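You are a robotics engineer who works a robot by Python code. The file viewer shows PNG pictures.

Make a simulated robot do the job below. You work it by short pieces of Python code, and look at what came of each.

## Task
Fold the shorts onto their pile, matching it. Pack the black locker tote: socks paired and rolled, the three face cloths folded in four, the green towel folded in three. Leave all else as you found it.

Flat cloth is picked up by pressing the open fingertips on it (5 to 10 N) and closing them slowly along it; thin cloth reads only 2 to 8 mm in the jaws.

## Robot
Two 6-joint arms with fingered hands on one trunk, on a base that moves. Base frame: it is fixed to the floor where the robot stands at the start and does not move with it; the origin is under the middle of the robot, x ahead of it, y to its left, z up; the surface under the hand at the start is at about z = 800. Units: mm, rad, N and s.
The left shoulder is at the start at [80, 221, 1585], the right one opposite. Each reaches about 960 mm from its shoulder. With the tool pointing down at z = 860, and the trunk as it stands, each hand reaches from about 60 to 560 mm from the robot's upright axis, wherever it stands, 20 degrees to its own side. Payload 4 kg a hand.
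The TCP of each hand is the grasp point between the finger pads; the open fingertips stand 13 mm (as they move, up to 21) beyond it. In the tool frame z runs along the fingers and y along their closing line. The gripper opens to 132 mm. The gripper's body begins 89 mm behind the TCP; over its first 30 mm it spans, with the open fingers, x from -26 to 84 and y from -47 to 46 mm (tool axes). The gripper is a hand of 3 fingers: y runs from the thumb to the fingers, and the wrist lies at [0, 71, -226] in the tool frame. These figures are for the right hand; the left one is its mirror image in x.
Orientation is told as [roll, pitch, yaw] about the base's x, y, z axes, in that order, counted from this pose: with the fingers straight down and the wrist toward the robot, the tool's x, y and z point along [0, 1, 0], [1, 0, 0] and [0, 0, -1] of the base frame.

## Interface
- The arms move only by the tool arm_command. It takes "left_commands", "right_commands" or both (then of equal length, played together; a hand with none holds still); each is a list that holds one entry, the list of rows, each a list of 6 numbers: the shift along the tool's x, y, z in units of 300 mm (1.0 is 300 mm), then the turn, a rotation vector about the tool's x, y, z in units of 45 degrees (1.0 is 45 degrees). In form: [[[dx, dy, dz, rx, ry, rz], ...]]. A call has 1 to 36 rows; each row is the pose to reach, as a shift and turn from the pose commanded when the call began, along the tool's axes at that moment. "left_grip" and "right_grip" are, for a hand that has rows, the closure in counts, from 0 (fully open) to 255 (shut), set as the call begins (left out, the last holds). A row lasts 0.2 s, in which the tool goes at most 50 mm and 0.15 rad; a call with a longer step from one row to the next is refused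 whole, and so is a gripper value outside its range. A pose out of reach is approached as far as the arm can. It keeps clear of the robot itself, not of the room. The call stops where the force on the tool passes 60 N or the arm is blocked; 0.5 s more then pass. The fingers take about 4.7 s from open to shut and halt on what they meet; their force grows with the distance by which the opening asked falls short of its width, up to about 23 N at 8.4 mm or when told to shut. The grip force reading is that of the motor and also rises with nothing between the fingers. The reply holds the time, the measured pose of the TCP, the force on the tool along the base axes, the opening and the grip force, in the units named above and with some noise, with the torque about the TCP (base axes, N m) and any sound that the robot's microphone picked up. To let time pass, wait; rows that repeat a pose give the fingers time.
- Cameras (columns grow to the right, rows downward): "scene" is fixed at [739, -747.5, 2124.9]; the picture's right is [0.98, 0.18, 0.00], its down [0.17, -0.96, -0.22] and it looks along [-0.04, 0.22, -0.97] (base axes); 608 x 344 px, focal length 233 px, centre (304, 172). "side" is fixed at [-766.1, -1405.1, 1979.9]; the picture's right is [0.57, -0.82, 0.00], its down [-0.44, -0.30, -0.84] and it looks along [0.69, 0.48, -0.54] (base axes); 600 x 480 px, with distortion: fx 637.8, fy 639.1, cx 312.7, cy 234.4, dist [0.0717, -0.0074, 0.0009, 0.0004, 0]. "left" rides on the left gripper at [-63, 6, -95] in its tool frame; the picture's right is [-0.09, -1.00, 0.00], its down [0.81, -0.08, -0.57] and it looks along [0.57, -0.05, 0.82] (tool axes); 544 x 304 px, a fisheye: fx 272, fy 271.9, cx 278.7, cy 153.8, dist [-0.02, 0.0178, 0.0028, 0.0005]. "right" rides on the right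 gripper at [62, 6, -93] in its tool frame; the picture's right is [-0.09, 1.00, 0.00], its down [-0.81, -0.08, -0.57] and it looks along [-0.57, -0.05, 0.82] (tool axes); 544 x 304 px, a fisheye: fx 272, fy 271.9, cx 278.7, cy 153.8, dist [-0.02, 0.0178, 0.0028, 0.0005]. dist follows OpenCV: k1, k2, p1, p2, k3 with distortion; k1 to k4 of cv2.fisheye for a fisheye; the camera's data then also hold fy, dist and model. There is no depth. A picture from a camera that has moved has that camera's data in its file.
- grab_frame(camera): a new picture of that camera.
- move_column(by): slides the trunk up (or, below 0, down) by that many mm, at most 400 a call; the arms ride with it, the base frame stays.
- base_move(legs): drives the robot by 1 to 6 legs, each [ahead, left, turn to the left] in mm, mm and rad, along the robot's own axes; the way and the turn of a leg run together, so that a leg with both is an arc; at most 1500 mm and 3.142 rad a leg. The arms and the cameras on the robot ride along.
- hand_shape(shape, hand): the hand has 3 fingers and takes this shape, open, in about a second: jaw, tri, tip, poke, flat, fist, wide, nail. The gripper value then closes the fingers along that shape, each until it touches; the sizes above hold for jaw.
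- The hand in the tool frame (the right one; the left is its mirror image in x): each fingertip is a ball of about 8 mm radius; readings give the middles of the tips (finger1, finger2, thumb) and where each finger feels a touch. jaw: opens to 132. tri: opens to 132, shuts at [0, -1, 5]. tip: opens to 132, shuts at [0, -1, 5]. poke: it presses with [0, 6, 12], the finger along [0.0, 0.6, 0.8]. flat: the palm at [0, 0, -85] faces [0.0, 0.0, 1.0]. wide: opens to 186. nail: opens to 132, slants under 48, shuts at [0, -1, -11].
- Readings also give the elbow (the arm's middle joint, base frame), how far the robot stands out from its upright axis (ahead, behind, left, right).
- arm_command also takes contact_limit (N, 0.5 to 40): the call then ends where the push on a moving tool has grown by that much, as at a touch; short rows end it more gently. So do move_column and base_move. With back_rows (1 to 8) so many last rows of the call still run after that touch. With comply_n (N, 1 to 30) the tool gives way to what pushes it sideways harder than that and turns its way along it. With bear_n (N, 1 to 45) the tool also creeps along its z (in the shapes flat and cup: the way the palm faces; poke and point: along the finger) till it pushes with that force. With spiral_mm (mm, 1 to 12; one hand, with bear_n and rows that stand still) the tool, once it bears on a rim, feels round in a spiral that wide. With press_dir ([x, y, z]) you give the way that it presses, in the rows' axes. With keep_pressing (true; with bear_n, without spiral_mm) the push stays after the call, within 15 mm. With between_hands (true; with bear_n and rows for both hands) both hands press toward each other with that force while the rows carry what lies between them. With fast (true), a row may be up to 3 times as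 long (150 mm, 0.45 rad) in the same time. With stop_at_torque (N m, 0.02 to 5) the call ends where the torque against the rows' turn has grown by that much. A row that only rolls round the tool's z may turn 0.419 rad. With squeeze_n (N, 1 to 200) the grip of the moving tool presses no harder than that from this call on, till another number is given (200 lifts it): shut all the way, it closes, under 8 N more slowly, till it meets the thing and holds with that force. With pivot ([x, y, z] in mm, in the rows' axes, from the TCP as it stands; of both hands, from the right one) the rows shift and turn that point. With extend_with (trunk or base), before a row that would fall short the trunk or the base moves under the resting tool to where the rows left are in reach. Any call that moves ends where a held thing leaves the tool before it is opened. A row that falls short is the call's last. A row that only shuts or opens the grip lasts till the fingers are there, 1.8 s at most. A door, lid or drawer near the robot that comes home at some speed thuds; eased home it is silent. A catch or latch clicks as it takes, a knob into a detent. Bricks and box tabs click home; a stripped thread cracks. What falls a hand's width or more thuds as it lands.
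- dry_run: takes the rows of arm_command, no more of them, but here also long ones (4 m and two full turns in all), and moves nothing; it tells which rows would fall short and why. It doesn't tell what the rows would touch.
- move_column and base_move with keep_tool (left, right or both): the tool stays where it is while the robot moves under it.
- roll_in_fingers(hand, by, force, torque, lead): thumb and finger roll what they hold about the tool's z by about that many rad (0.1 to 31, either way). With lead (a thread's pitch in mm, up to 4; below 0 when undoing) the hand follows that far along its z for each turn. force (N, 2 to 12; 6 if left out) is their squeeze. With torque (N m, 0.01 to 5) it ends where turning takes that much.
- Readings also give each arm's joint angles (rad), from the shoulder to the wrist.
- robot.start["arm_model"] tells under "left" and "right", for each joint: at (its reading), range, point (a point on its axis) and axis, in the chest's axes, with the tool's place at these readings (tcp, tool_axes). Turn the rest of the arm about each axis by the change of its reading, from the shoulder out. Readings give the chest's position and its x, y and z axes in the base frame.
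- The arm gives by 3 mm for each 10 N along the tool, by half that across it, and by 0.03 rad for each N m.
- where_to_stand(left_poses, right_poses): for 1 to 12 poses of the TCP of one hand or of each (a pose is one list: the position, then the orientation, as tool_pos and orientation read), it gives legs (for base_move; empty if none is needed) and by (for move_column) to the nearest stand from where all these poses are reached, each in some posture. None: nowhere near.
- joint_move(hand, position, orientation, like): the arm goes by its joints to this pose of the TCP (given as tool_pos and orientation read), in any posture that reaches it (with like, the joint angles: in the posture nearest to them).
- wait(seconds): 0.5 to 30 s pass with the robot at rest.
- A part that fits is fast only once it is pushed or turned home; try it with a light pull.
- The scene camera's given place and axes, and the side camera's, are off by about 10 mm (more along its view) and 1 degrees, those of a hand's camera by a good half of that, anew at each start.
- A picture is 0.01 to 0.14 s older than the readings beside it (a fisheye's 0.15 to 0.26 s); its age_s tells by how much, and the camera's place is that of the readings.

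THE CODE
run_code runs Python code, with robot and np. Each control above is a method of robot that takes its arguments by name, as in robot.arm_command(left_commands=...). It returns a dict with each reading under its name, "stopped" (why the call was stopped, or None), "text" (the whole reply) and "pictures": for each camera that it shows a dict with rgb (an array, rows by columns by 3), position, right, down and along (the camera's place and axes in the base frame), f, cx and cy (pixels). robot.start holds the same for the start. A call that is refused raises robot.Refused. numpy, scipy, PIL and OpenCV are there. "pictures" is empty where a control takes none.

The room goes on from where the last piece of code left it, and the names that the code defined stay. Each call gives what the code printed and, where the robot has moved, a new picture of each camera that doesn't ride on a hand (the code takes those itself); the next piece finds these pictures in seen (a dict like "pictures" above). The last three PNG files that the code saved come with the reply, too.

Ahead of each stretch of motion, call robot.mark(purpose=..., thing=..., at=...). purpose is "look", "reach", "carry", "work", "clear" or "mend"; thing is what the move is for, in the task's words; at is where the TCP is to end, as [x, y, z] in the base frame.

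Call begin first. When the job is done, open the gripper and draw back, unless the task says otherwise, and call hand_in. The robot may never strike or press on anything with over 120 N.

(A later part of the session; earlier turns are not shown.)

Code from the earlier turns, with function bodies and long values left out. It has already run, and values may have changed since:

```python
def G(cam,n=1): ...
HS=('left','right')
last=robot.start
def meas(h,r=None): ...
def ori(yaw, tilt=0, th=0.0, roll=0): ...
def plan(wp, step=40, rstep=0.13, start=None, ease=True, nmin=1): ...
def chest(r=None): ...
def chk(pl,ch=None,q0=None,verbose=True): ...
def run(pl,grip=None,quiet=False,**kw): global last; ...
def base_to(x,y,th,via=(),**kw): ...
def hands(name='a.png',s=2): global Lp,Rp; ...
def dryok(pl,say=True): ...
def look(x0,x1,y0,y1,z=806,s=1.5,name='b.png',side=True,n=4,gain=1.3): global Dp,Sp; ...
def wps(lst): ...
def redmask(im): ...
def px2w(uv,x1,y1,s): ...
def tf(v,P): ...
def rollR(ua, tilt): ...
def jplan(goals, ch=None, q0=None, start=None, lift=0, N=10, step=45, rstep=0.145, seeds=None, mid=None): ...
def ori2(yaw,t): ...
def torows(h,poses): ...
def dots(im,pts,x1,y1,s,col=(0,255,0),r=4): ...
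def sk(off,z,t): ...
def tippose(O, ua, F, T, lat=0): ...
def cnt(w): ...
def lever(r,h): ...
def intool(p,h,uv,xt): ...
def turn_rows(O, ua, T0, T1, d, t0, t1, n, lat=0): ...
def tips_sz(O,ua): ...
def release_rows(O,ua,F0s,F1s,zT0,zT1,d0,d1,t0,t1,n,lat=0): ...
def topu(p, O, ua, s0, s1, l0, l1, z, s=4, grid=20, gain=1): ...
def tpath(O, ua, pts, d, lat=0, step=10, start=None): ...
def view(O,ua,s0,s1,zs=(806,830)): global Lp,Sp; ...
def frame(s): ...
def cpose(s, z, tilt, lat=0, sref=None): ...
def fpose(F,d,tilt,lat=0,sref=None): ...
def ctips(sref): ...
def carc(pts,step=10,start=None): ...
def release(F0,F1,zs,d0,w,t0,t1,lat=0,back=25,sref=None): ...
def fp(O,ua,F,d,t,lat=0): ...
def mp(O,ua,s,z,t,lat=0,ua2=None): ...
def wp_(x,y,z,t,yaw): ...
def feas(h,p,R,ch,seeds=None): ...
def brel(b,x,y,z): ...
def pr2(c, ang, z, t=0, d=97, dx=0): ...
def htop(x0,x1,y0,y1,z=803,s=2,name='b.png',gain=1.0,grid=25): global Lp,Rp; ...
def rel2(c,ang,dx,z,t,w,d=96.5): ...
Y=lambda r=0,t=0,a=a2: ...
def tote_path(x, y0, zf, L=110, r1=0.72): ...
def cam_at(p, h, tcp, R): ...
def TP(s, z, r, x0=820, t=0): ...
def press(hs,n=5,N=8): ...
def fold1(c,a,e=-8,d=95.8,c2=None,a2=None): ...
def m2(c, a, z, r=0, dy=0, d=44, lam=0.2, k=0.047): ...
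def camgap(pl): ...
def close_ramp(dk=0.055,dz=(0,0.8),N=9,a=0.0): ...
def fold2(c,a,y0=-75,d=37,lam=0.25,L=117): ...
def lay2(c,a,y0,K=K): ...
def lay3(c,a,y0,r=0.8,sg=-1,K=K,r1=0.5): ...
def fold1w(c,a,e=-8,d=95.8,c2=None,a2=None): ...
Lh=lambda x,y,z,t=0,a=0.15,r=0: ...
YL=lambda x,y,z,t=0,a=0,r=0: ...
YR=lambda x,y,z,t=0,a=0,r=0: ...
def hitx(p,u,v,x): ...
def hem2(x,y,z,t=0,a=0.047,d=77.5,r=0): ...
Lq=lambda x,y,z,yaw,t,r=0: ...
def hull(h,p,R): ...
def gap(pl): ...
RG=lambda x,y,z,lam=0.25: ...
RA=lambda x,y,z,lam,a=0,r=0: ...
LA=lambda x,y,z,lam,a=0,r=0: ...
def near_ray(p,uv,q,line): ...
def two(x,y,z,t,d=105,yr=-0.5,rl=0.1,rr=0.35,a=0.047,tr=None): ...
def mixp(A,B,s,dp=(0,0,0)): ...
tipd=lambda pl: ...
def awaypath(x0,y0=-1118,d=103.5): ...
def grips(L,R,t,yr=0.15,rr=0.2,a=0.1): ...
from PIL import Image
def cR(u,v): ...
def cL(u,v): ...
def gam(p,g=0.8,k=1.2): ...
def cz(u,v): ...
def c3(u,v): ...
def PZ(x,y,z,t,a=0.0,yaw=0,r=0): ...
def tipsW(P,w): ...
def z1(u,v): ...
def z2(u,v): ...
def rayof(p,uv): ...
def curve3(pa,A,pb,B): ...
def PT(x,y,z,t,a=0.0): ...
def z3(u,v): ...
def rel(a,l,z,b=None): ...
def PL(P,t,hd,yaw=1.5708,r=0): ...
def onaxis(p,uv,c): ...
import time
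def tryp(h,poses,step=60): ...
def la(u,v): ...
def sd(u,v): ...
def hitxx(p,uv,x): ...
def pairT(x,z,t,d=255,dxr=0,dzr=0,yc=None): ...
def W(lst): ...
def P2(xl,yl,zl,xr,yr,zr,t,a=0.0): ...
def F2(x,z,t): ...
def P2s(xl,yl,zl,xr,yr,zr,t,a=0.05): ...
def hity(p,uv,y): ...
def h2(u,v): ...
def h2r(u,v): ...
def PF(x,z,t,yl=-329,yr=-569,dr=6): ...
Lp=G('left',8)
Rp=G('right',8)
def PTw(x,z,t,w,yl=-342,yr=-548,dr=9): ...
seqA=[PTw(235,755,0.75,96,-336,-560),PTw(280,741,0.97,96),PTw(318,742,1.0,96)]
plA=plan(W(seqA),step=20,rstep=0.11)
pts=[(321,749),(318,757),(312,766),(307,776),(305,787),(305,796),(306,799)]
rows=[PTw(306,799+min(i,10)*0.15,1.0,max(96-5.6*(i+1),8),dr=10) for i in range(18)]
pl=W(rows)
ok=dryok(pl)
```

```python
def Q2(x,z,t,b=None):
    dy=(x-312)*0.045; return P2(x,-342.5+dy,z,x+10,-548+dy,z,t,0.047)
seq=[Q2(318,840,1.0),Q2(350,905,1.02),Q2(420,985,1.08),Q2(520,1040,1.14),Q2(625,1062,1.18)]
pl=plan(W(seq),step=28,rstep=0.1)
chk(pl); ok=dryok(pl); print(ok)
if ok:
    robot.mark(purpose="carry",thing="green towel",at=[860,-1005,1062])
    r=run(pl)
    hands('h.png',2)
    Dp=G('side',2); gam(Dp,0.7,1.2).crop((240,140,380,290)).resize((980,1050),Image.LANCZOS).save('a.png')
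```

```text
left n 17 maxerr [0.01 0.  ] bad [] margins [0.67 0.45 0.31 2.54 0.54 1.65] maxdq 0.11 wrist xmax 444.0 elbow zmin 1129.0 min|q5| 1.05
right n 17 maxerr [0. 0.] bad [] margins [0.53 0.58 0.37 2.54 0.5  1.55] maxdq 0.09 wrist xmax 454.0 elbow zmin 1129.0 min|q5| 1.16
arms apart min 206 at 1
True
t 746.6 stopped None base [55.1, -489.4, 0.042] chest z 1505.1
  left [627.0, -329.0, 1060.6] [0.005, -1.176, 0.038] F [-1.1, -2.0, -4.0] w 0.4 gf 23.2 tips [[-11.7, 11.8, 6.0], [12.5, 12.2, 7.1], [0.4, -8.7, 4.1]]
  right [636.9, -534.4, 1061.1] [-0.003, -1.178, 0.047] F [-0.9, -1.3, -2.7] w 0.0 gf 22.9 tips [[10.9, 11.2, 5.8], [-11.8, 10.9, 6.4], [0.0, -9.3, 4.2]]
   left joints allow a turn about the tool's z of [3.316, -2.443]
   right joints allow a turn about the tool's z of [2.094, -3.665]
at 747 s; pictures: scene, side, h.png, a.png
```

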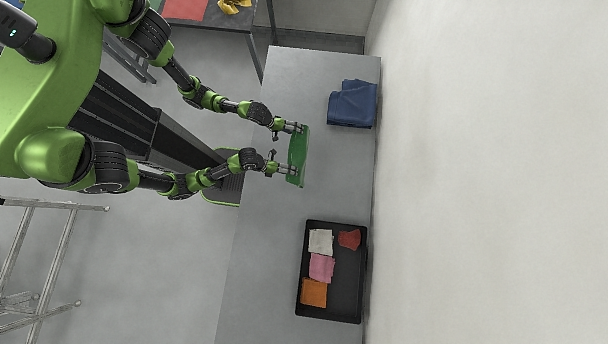

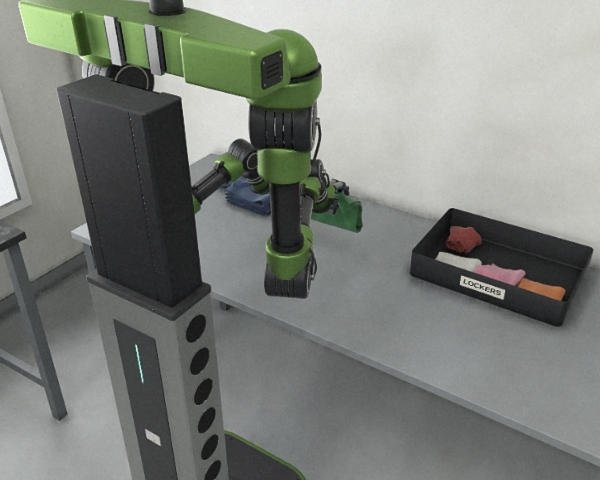

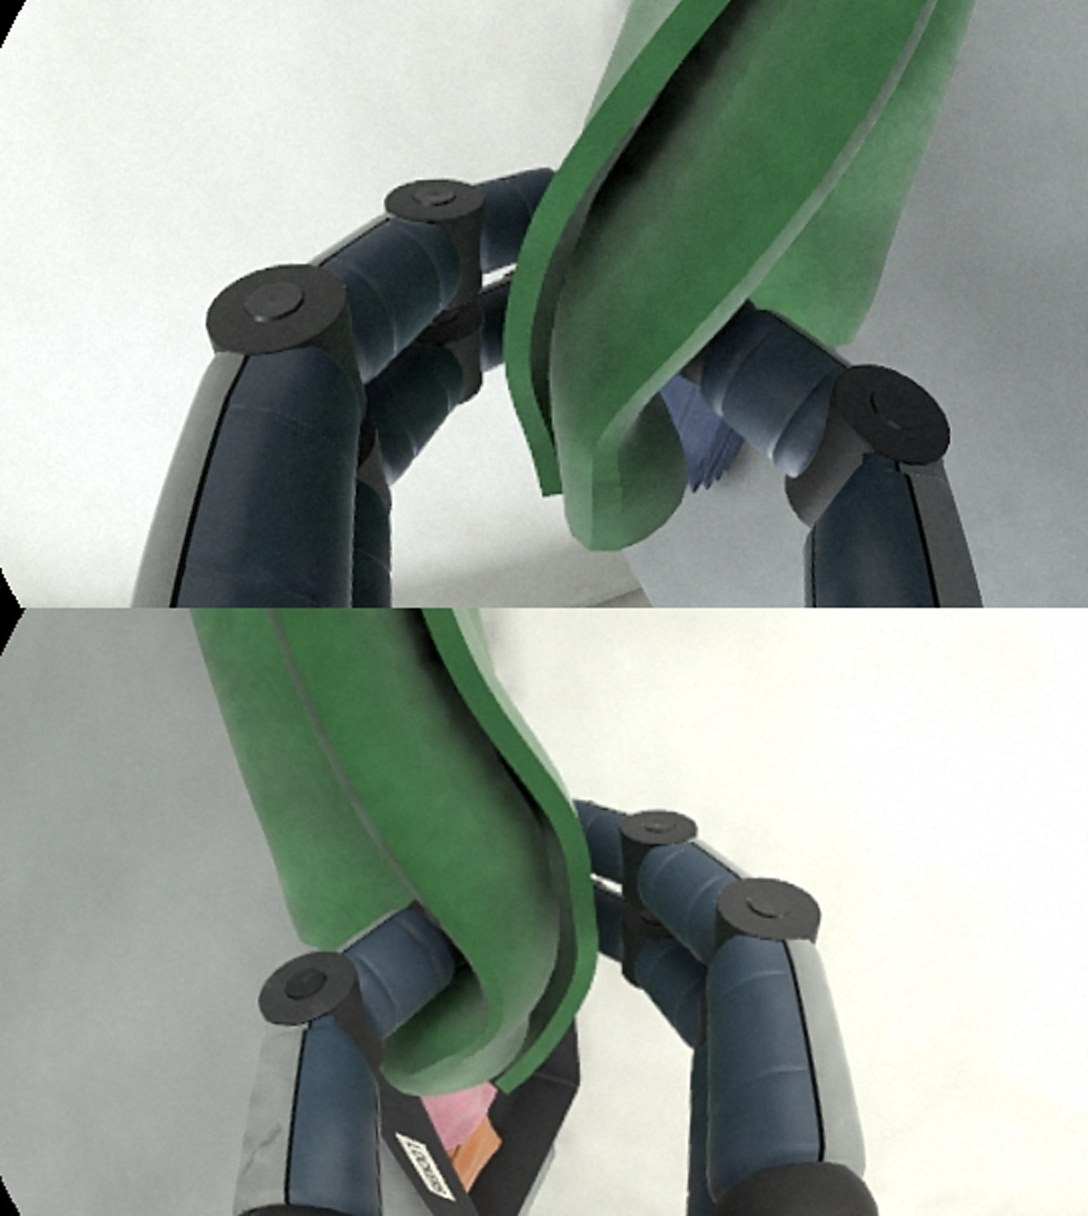

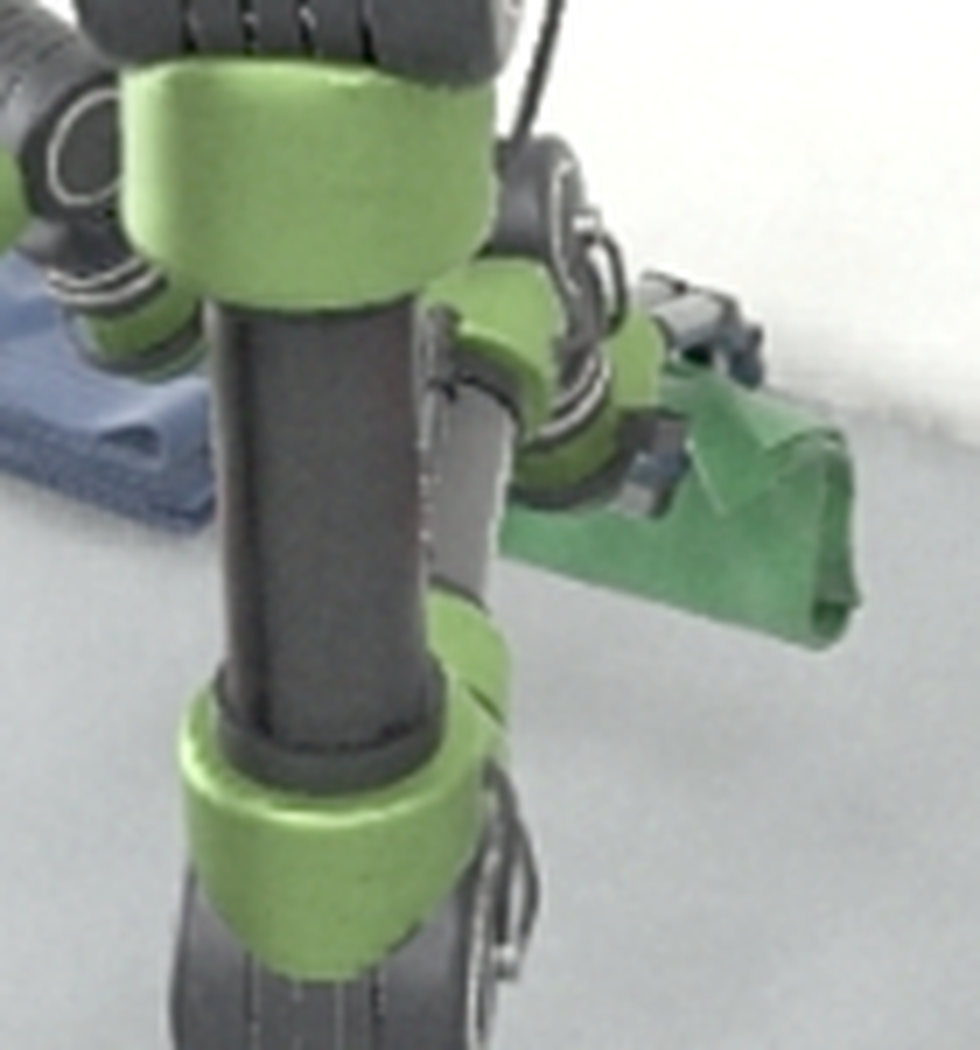

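```python
r=base_to(282,-1062,0.047)
time.sleep(1.0)
hands('h.png',2)
look(650,1120,-1250,-680,z=815,s=2,side=False,n=4)
```

```text
t 750.5 stopped None base [282.9, -1063.9, 0.055] chest z 1505.1
  left [851.4, -903.0, 1060.8] [0.004, -1.176, 0.051] F [-0.7, -2.0, -4.3] w 0.4 gf 22.8 tips [[-11.7, 11.8, 6.0], [12.5, 12.2, 7.1], [0.4, -8.7, 4.1]]
  right [863.6, -1108.3, 1061.3] [-0.007, -1.178, 0.061] F [-1.3, -1.6, -4.1] w 0.0 gf 22.8 tips [[10.9, 11.2, 5.8], [-11.8, 10.9, 6.4], [0.0, -9.3, 4.2]]
at 752 s; pictures: scene, side, h.png, b.png
```

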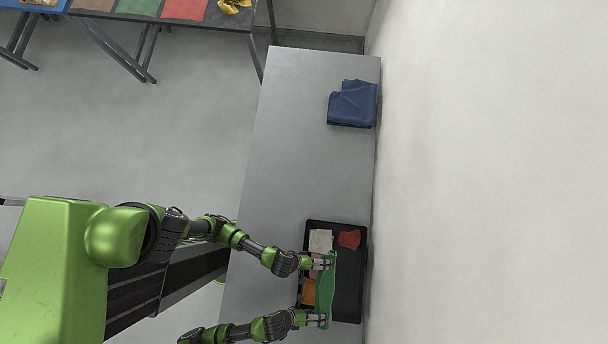

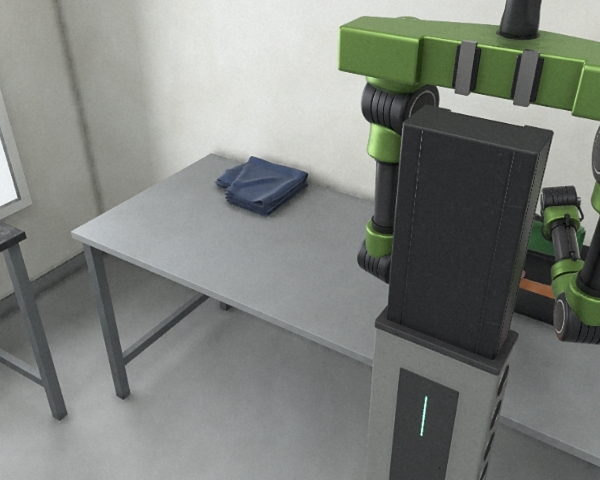

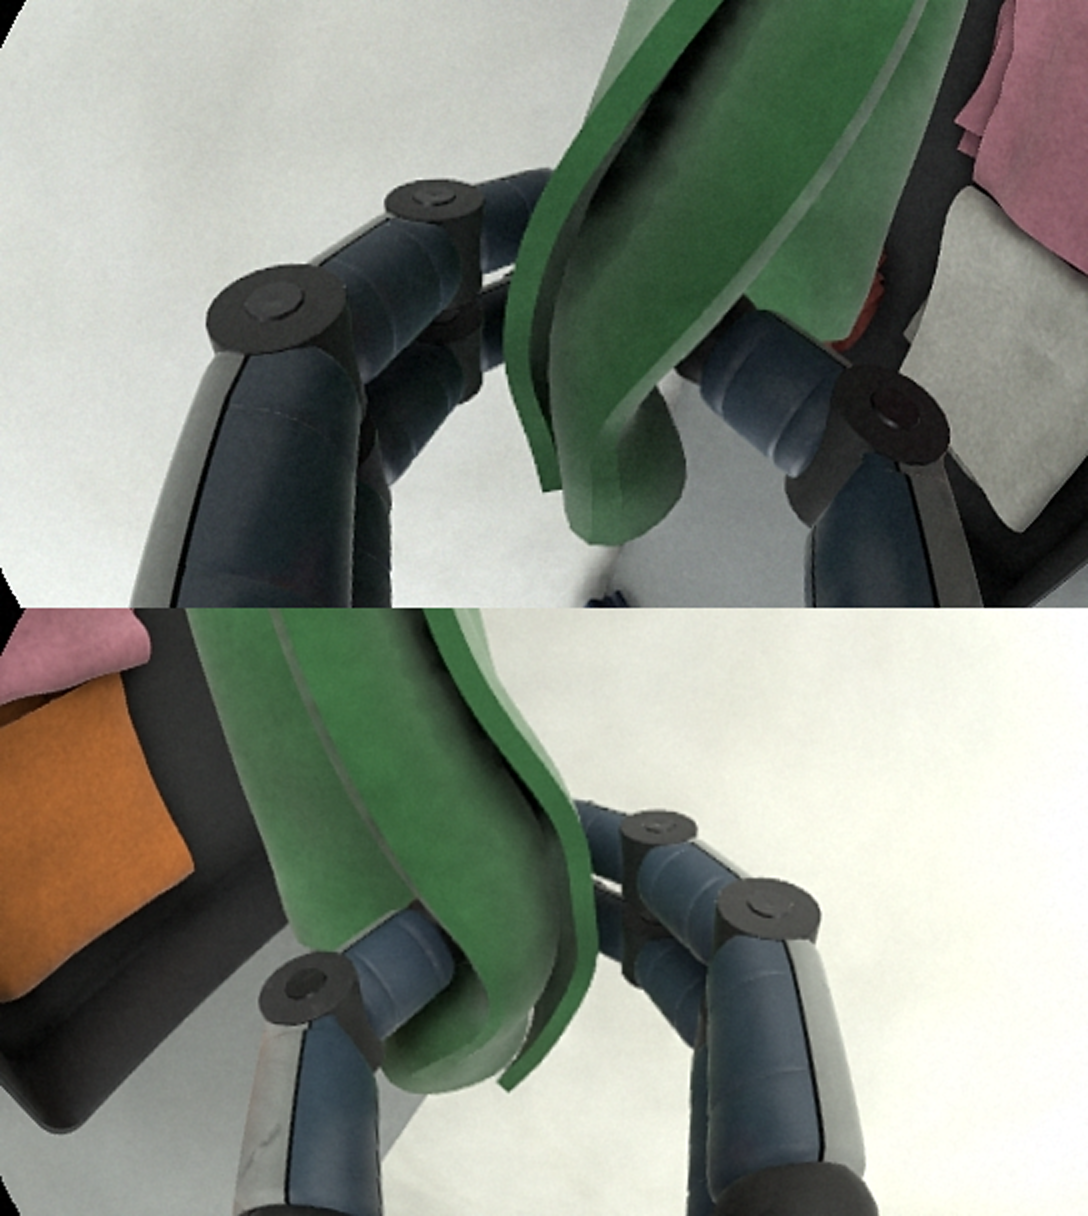

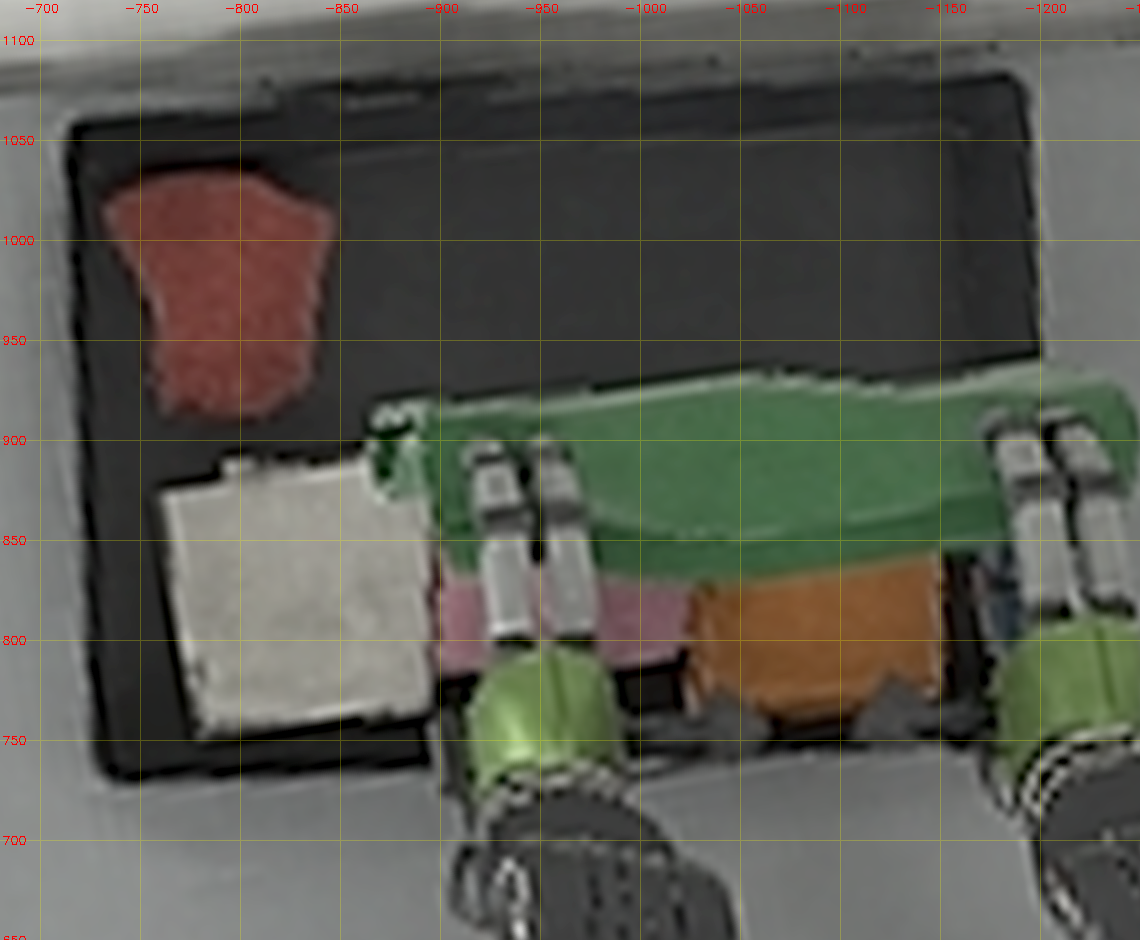

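```python
def Q3(x,z,t,dy=0):
    d=(x-900)*0.047+dy; return P2(x,-902.5+d,z,x+10,-1108+d,z,t,0.047)
seq=[Q3(920,1060,1.17),Q3(975,1035,1.15),Q3(990,985,1.1),Q3(990,962,1.08)]
pl=plan(W(seq),step=22,rstep=0.1)
chk(pl); ok=dryok(pl); print(ok)
if ok:
    robot.mark(purpose="carry",thing="green towel",at=[917,-1005,875])
    r=run(pl)
    time.sleep(0.3)
    hands('h.png',2)
    look(650,1120,-1250,-680,z=830,s=2,side=False,n=3)
```

```text
left n 11 maxerr [0. 0.] bad [] margins [1.6  1.07 0.55 2.74 0.54 2.75] maxdq 0.09 wrist xmax 825.0 elbow zmin 1128.0 min|q5| 1.24
right n 11 maxerr [0. 0.] bad [] margins [1.45 1.12 0.61 2.67 0.52 2.61] maxdq 0.09 wrist xmax 835.0 elbow zmin 1130.0 min|q5| 1.23
arms apart min 205 at 0
True
t 754.7 stopped None base [282.9, -1064.1, 0.055] chest z 1505.1
  left [991.1, -899.9, 961.6] [-0.002, -1.086, 0.049] F [-0.6, -1.6, -3.5] w 0.4 gf 22.8 tips [[-11.7, 11.8, 6.0], [12.5, 12.2, 7.1], [0.4, -8.7, 4.1]]
  right [1000.9, -1105.6, 961.9] [-0.005, -1.086, 0.049] F [-0.9, -1.7, -2.7] w 0.0 gf 23.3 tips [[10.9, 11.2, 5.8], [-11.8, 10.9, 6.4], [-1.3, -9.7, 4.6]]
   left joints allow a turn about the tool's z of [3.142, -2.618]
   right joints allow a turn about the tool's z of [2.269, -3.316]
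at 755 s; pictures: scene, side, h.png, b.png
```

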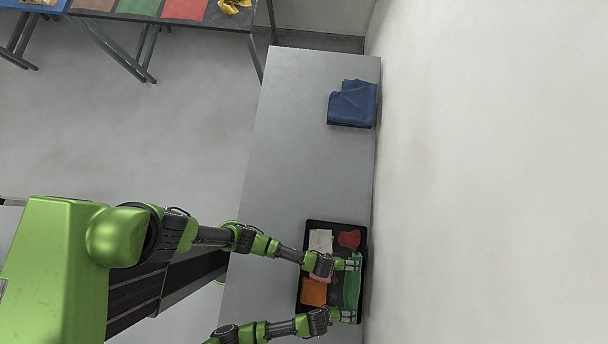

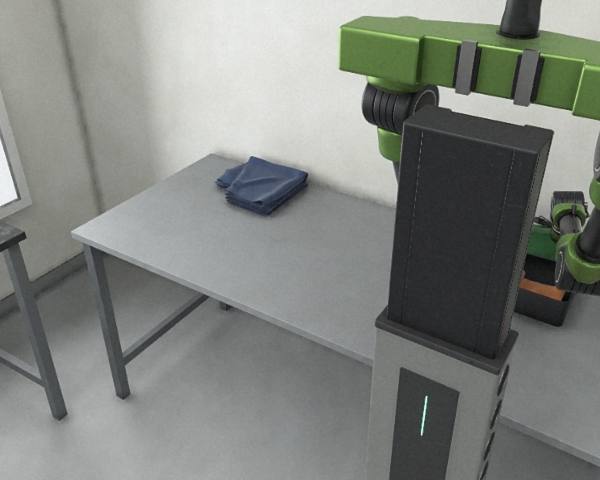

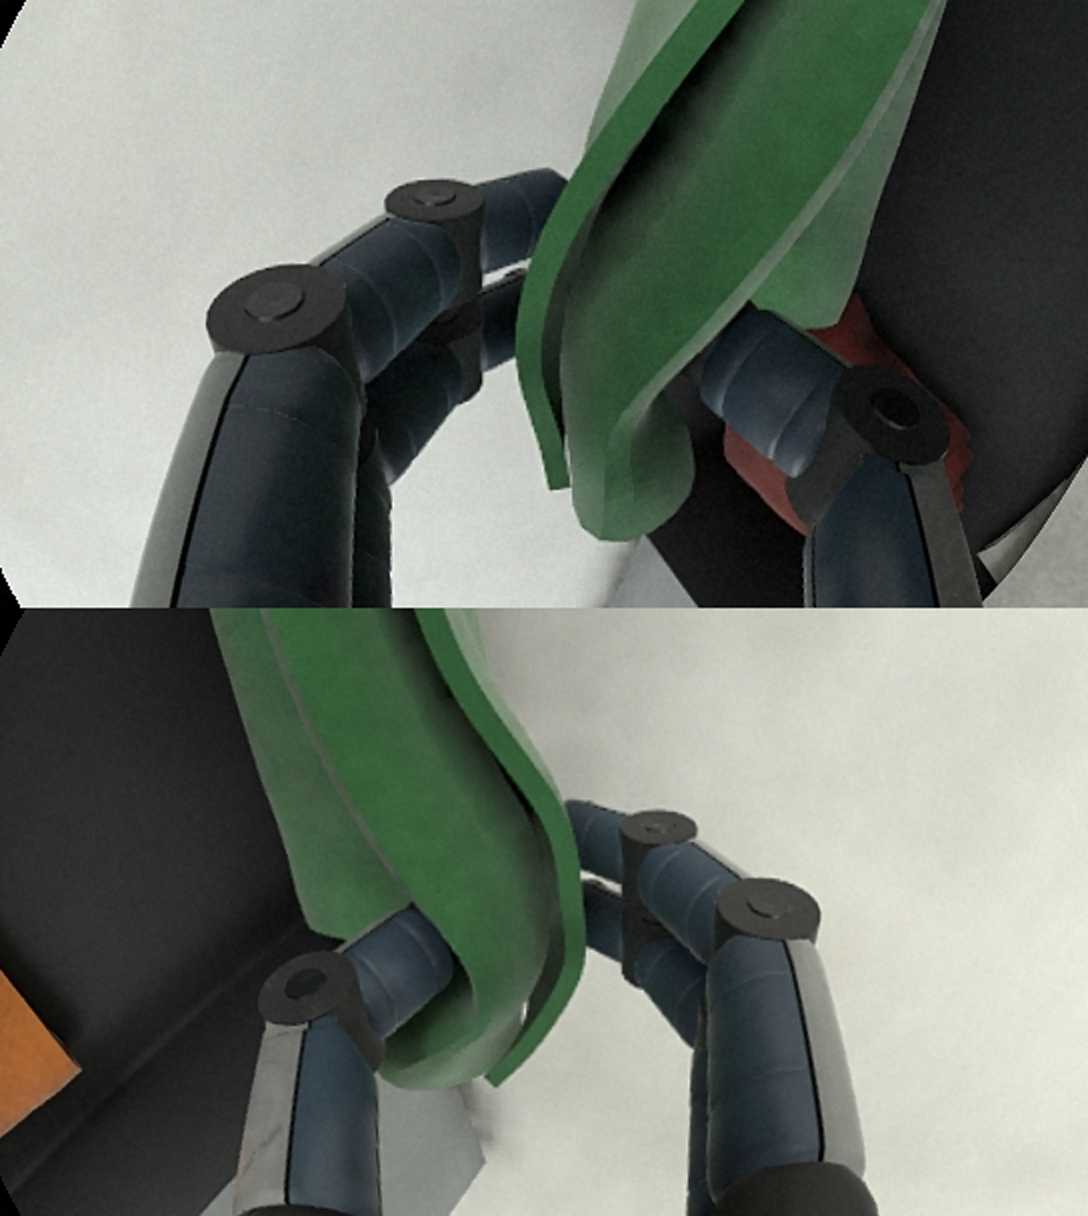

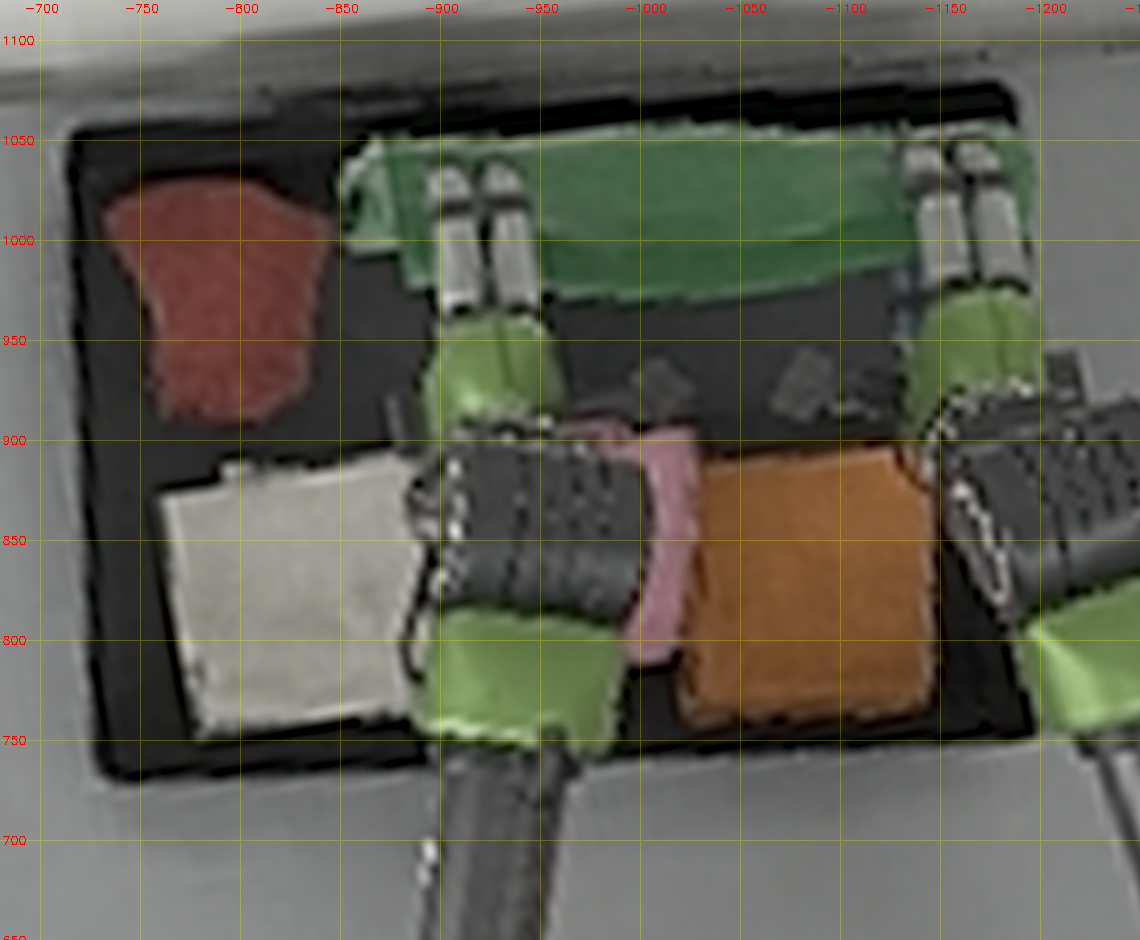

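```python
seq=[Q3(995,944,1.06),Q3(986,925,1.04),Q3(964,905,1.0),Q3(938,888,0.97),Q3(915,876,0.95)]
pl=plan(W(seq),step=14,rstep=0.1)
chk(pl); ok=dryok(pl); print(ok)
if ok:
    r=run(pl)
    hands('h.png',2)
    look(650,1120,-1250,-680,z=830,s=2,side=False,n=3)
```

```text
left n 11 maxerr [0. 0.] bad [] margins [1.66 1.29 1.2  2.79 0.78 2.79] maxdq 0.05 wrist xmax 833.0 elbow zmin 1139.0 min|q5| 1.18
right n 11 maxerr [0. 0.] bad [] margins [1.53 1.34 1.14 2.74 0.78 2.63] maxdq 0.05 wrist xmax 843.0 elbow zmin 1144.0 min|q5| 1.18
arms apart min 206 at 8
True
t 757.7 stopped None base [282.9, -1064.1, 0.055] chest z 1505.1
  left [916.0, -903.2, 875.8] [-0.005, -0.949, 0.052] F [-0.4, -1.3, -3.4] w 0.6 gf 23.0 tips [[-11.7, 11.8, 6.0], [12.4, 10.5, 6.8], [0.4, -8.7, 4.1]]
  right [926.2, -1108.8, 875.4] [0.007, -0.955, 0.038] F [0.3, -1.1, -3.2] w 0.0 gf 22.9 tips [[11.7, 10.2, 5.4], [-11.8, 10.9, 6.4], [-1.3, -9.7, 4.6]]
   left joints allow a turn about the tool's z of [3.142, -2.618]
   right joints allow a turn about the tool's z of [2.094, -3.491]
at 758 s; pictures: scene, side, h.png, b.png
```

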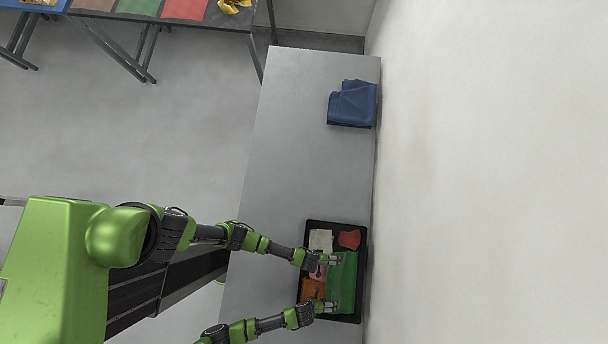

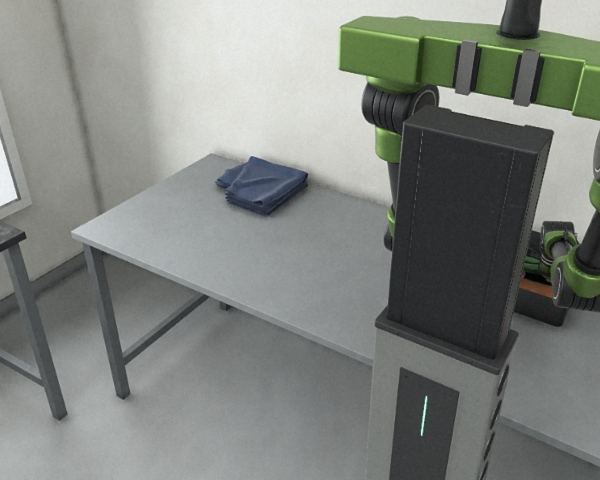

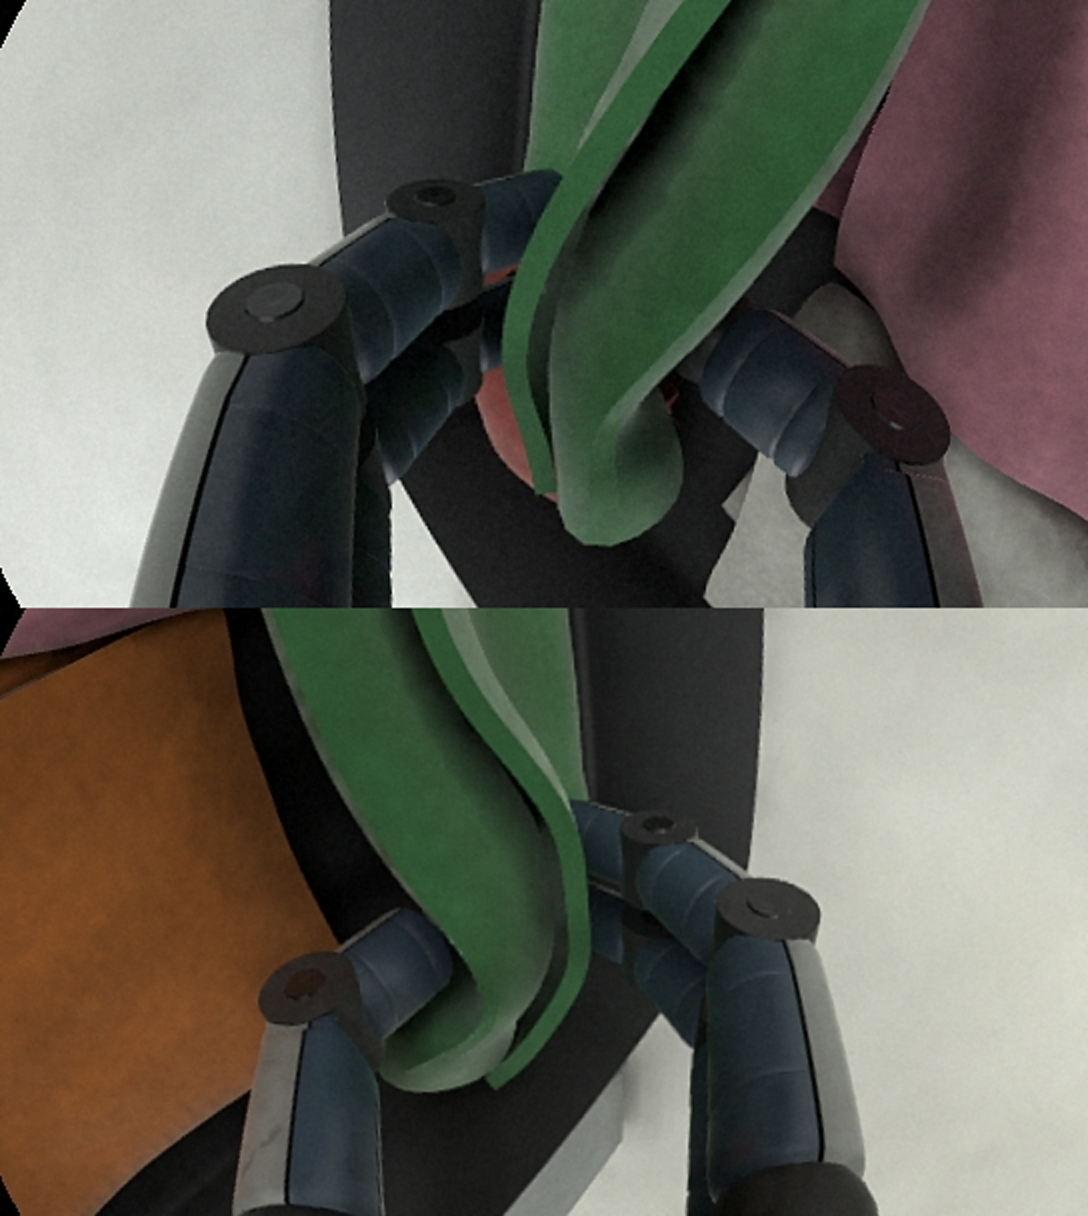

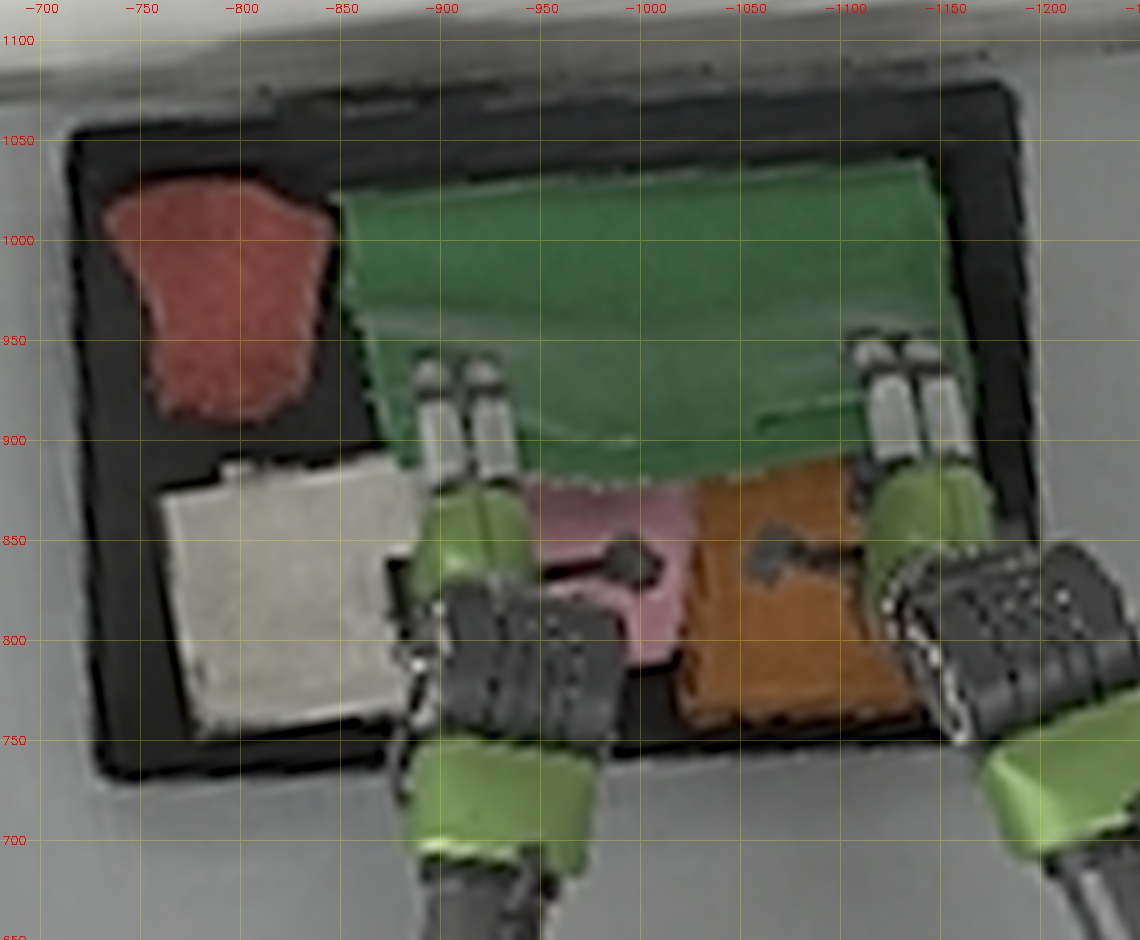

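```python
rows=[Q3(919,873,0.95),Q3(923,870,0.95)]+[Q3(924,869,0.95)]*6
r=run(W(rows),grip={h:cnt(32) for h in HS})
hands('h.png',2)
seq=[Q3(905,872,0.88),Q3(878,880,0.76),Q3(858,905,0.68),Q3(842,960,0.72)]
pl=plan(W(seq),step=14,rstep=0.07)
chk(pl); print(dryok(pl))
for P in pl['right']:
    p,R=P; print(p.round(),[ (p+R@np.array(v))[[0,2]].round().tolist() for v in ([0,-25,4],[0,-45,-25],[0,-62,-70],[0,-47,-119])])
```

```text
t 759.3 stopped None base [282.9, -1064.1, 0.055] chest z 1505.1
  left [924.7, -902.9, 868.9] [-0.005, -0.95, 0.051] F [-0.8, -1.0, -3.2] w 34.0 gf 0.2 tips [[-12.1, 23.0, 5.0], [11.9, 24.2, 5.6], [-0.4, -25.5, 3.5]]
  right [934.4, -1108.0, 868.7] [0.007, -0.953, 0.038] F [-0.7, -1.3, -2.5] w 34.6 gf 0.0 tips [[11.9, 26.0, 6.1], [-12.2, 25.2, 4.6], [0.9, -26.0, 4.0]]
   left_mean force [-0.82, -1.16, -3.04]
   right_mean force [-0.61, -1.49, -2.97]
   left joints allow a turn about the tool's z of [3.142, -2.618]
   right joints allow a turn about the tool's z of [2.443, -3.491]
left n 11 maxerr [0. 0.] bad [] margins [1.65 1.21 0.82 2.82 0.22 2.79] maxdq 0.09 wrist xmax 780.0 elbow zmin 1133.0 min|q5| 1.23
right n 11 maxerr [0. 0.] bad [] margins [1.5  1.26 0.87 2.78 0.23 2.63] maxdq 0.09 wrist xmax 790.0 elbow zmin 1136.0 min|q5| 1.22
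arms apart min 206 at 2
True
[  927. -1107.   870.] [[915.0, 847.0], [880.0, 849.0], [834.0, 863.0], [804.0, 904.0]]
[  914. -1108.   872.] [[901.0, 851.0], [866.0, 854.0], [820.0, 870.0], [792.0, 913.0]]
[  900. -1108.   875.] [[886.0, 854.0], [851.0, 860.0], [807.0, 878.0], [782.0, 923.0]]
[  888. -1109.   880.] [[872.0, 860.0], [838.0, 867.0], [794.0, 888.0], [772.0, 934.0]]
[  878. -1110.   890.] [[861.0, 870.0], [827.0, 879.0], [785.0, 901.0], [764.0, 948.0]]
[  870. -1110.   901.] [[853.0, 882.0], [820.0, 892.0], [778.0, 916.0], [758.0, 963.0]]
[  864. -1110.   914.] [[848.0, 895.0], [814.0, 904.0], [772.0, 928.0], [752.0, 976.0]]
[  860. -1110.   927.] [[843.0, 907.0], [809.0, 917.0], [768.0, 940.0], [748.0, 987.0]]
[  856. -1111.   940.] [[840.0, 921.0], [806.0, 930.0], [764.0, 953.0], [743.0, 1000.0]]
[  853. -1111.   953.] [[837.0, 934.0], [803.0, 943.0], [761.0, 965.0], [740.0, 1012.0]]
[  852. -1111.   960.] [[836.0, 941.0], [802.0, 949.0], [759.0, 972.0], [738.0, 1018.0]]
at 759 s; pictures: scene, side, h.png
```

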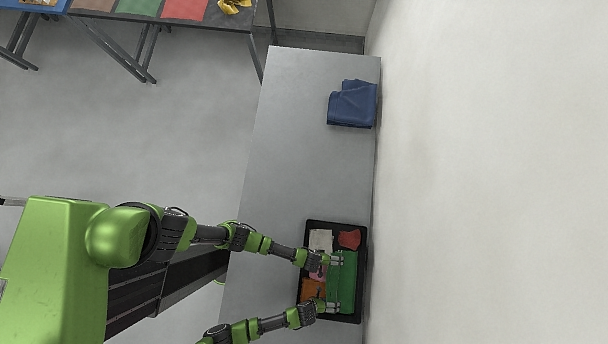

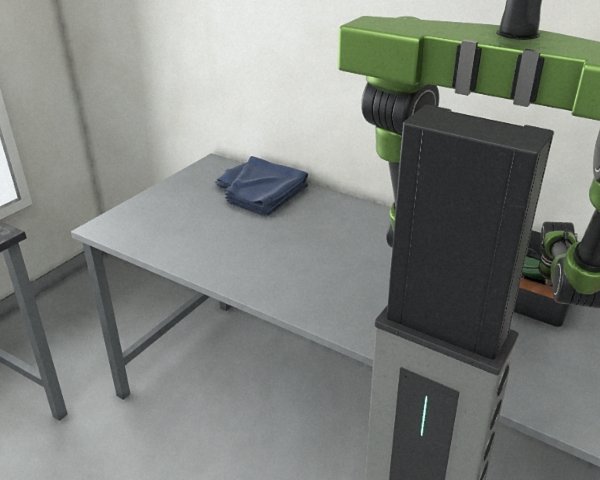

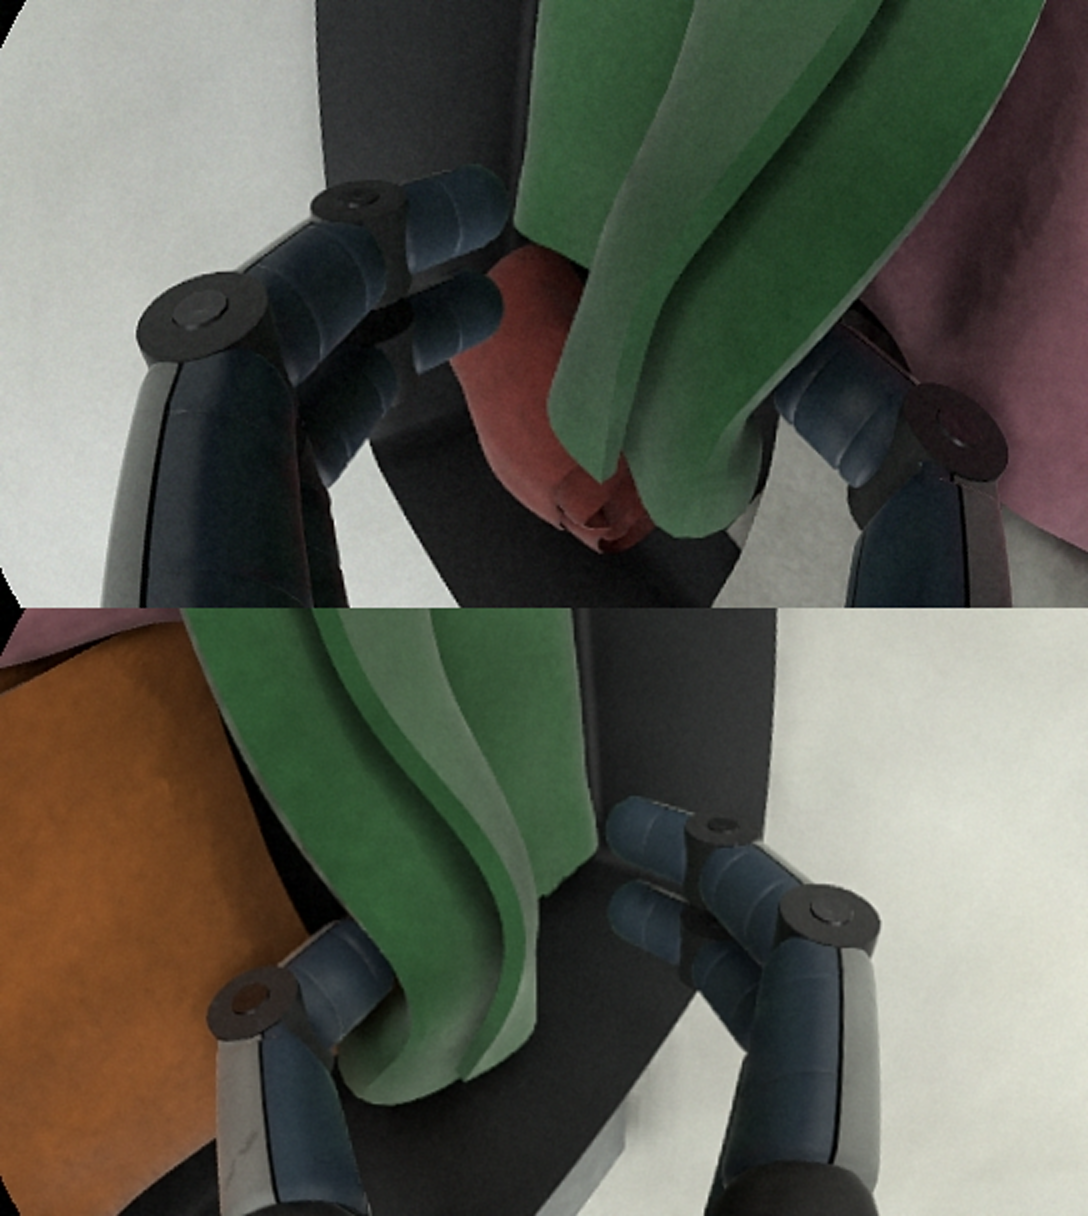

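```python
p,R=meas('left')
def intool(uv):
    o,d=rayof(Lp,uv); o=R.T@(o-p); d=R.T@d; return (o+d*(-o[0]/d[0])).round(1)
for w,pts in ((37,[(716,280),(790,343),(955,437)]),(56,[(762,285),(826,347),(985,443)]),(96,[(838,288),(886,352),(1012,456)])):
    q=[intool(h2(*u)) for u in pts]; print(w,q,'distal angle off z',np.degrees(np.arctan2(q[0][1]-q[1][1],q[0][2]-q[1][2])).round())
def Q4(x,z,t,w):
    R=ori(0,t,0.047); o=R@np.array([0,-(w/2+9),3.8]); d=(x-900)*0.047
    return {'left':(np.array([x,-902.5+d,z])-o,R),'right':(np.array([x+10,-1108+d,z])-o,R)}
print((meas('left')[0]+meas('left')[1]@np.array(last['left_fingertips'][2])).round())
for t in (0.7,0.6,0.5,0.4):
    print(t,[feas(h,*Q4(x,846,t,80)[h],chest())[0] for h in HS for x in (912,880,850)])
```

```text
37 [array([  0. , -25.4,   2.4]), array([  0. , -35.2, -16.9]), array([  0. , -61.3, -40.6])] distal angle off z 27.0
56 [array([  0. , -35.7,   2.2]), array([  0. , -42.8, -17.4]), array([  0. , -68.3, -42.4])] distal angle off z 20.0
96 [array([  0. , -55.9,   4.3]), array([  0. , -57.1, -17.9]), array([  0. , -73.6, -46. ])] distal angle off z 3.0
[ 913. -904.  846.]
0.7 [(0.0, -0.54, 4), (0.0, -0.49, 4), (0.0, -0.46, 4), (0.0, -0.56, 4), (0.0, -0.51, 4), (0.0, -0.47, 4)]
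0.6 [(0.0, -0.47, 4), (0.0, -0.41, 4), (0.0, -0.37, 4), (0.0, -0.51, 4), (0.0, -0.44, 4), (0.0, -0.4, 4)]
0.5 [(0.0, -0.43, 4), (0.0, -0.35, 4), (0.0, -0.3, 4), (0.0, -0.48, 4), (0.0, -0.39, 4), (0.0, -0.33, 4)]
0.4 [(0.0, -0.45, 4), (0.0, -0.32, 4), (0.0, -0.25, 4), (0.0, -0.33, 2), (0.0, -0.37, 4), (0.0, -0.29, 4)]
at 759 s; pictures: none, as the robot has not moved
```

```python
robot.mark(purpose="clear",thing="green towel",at=[860,-1007,975])
pts=[(912,846,0.86,37),(910,846,0.74,42),(905,846,0.62,48),(895,847,0.53,54),(878,849,0.5,59),(858,853,0.5,60),(840,862,0.52,60),(830,884,0.56,60),(826,915,0.62,60),(824,942,0.68,60),(823,953,0.7,60)]
pl=W([Q4(*q) for q in pts]); chk(pl); ok=dryok(pl); print(ok)
if ok:
    r=run(pl,grip={h:cnt(60) for h in HS})
    time.sleep(0.3)
    hands('h.png',2)
    look(650,1120,-1250,-680,z=825,s=2,side=False,n=4)
```

```text
left n 11 maxerr [0.02 0.  ] bad [] margins [1.65 1.25 0.8  2.83 0.14 2.8 ] maxdq 0.15 wrist xmax 871.0 elbow zmin 1136.0 min|q5| 1.29
right n 11 maxerr [0.03 0.  ] bad [] margins [1.52 1.3  0.86 2.8  0.15 2.64] maxdq 0.15 wrist xmax 881.0 elbow zmin 1140.0 min|q5| 1.28
arms apart min 206 at 10
True
t 762.1 stopped None base [282.9, -1064.1, 0.055] chest z 1505.1
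  left [851.1, -906.3, 981.1] [-0.002, -0.702, 0.045] F [-0.5, -0.5, -3.2] w 60.1 gf 0.0 tips [[-11.9, 37.4, 4.5], [11.7, 38.0, 4.8], [0.3, -39.4, 4.7]]
  right [860.9, -1112.0, 980.3] [-0.002, -0.698, 0.047] F [-0.2, -0.8, -2.2] w 60.7 gf 0.1 tips [[11.6, 38.2, 4.8], [-12.6, 37.9, 5.0], [-0.3, -40.0, 3.8]]
   left joints allow a turn about the tool's z of [3.142, -2.618]
   right joints allow a turn about the tool's z of [2.443, -3.316]
at 762 s; pictures: scene, side, h.png, b.png
```

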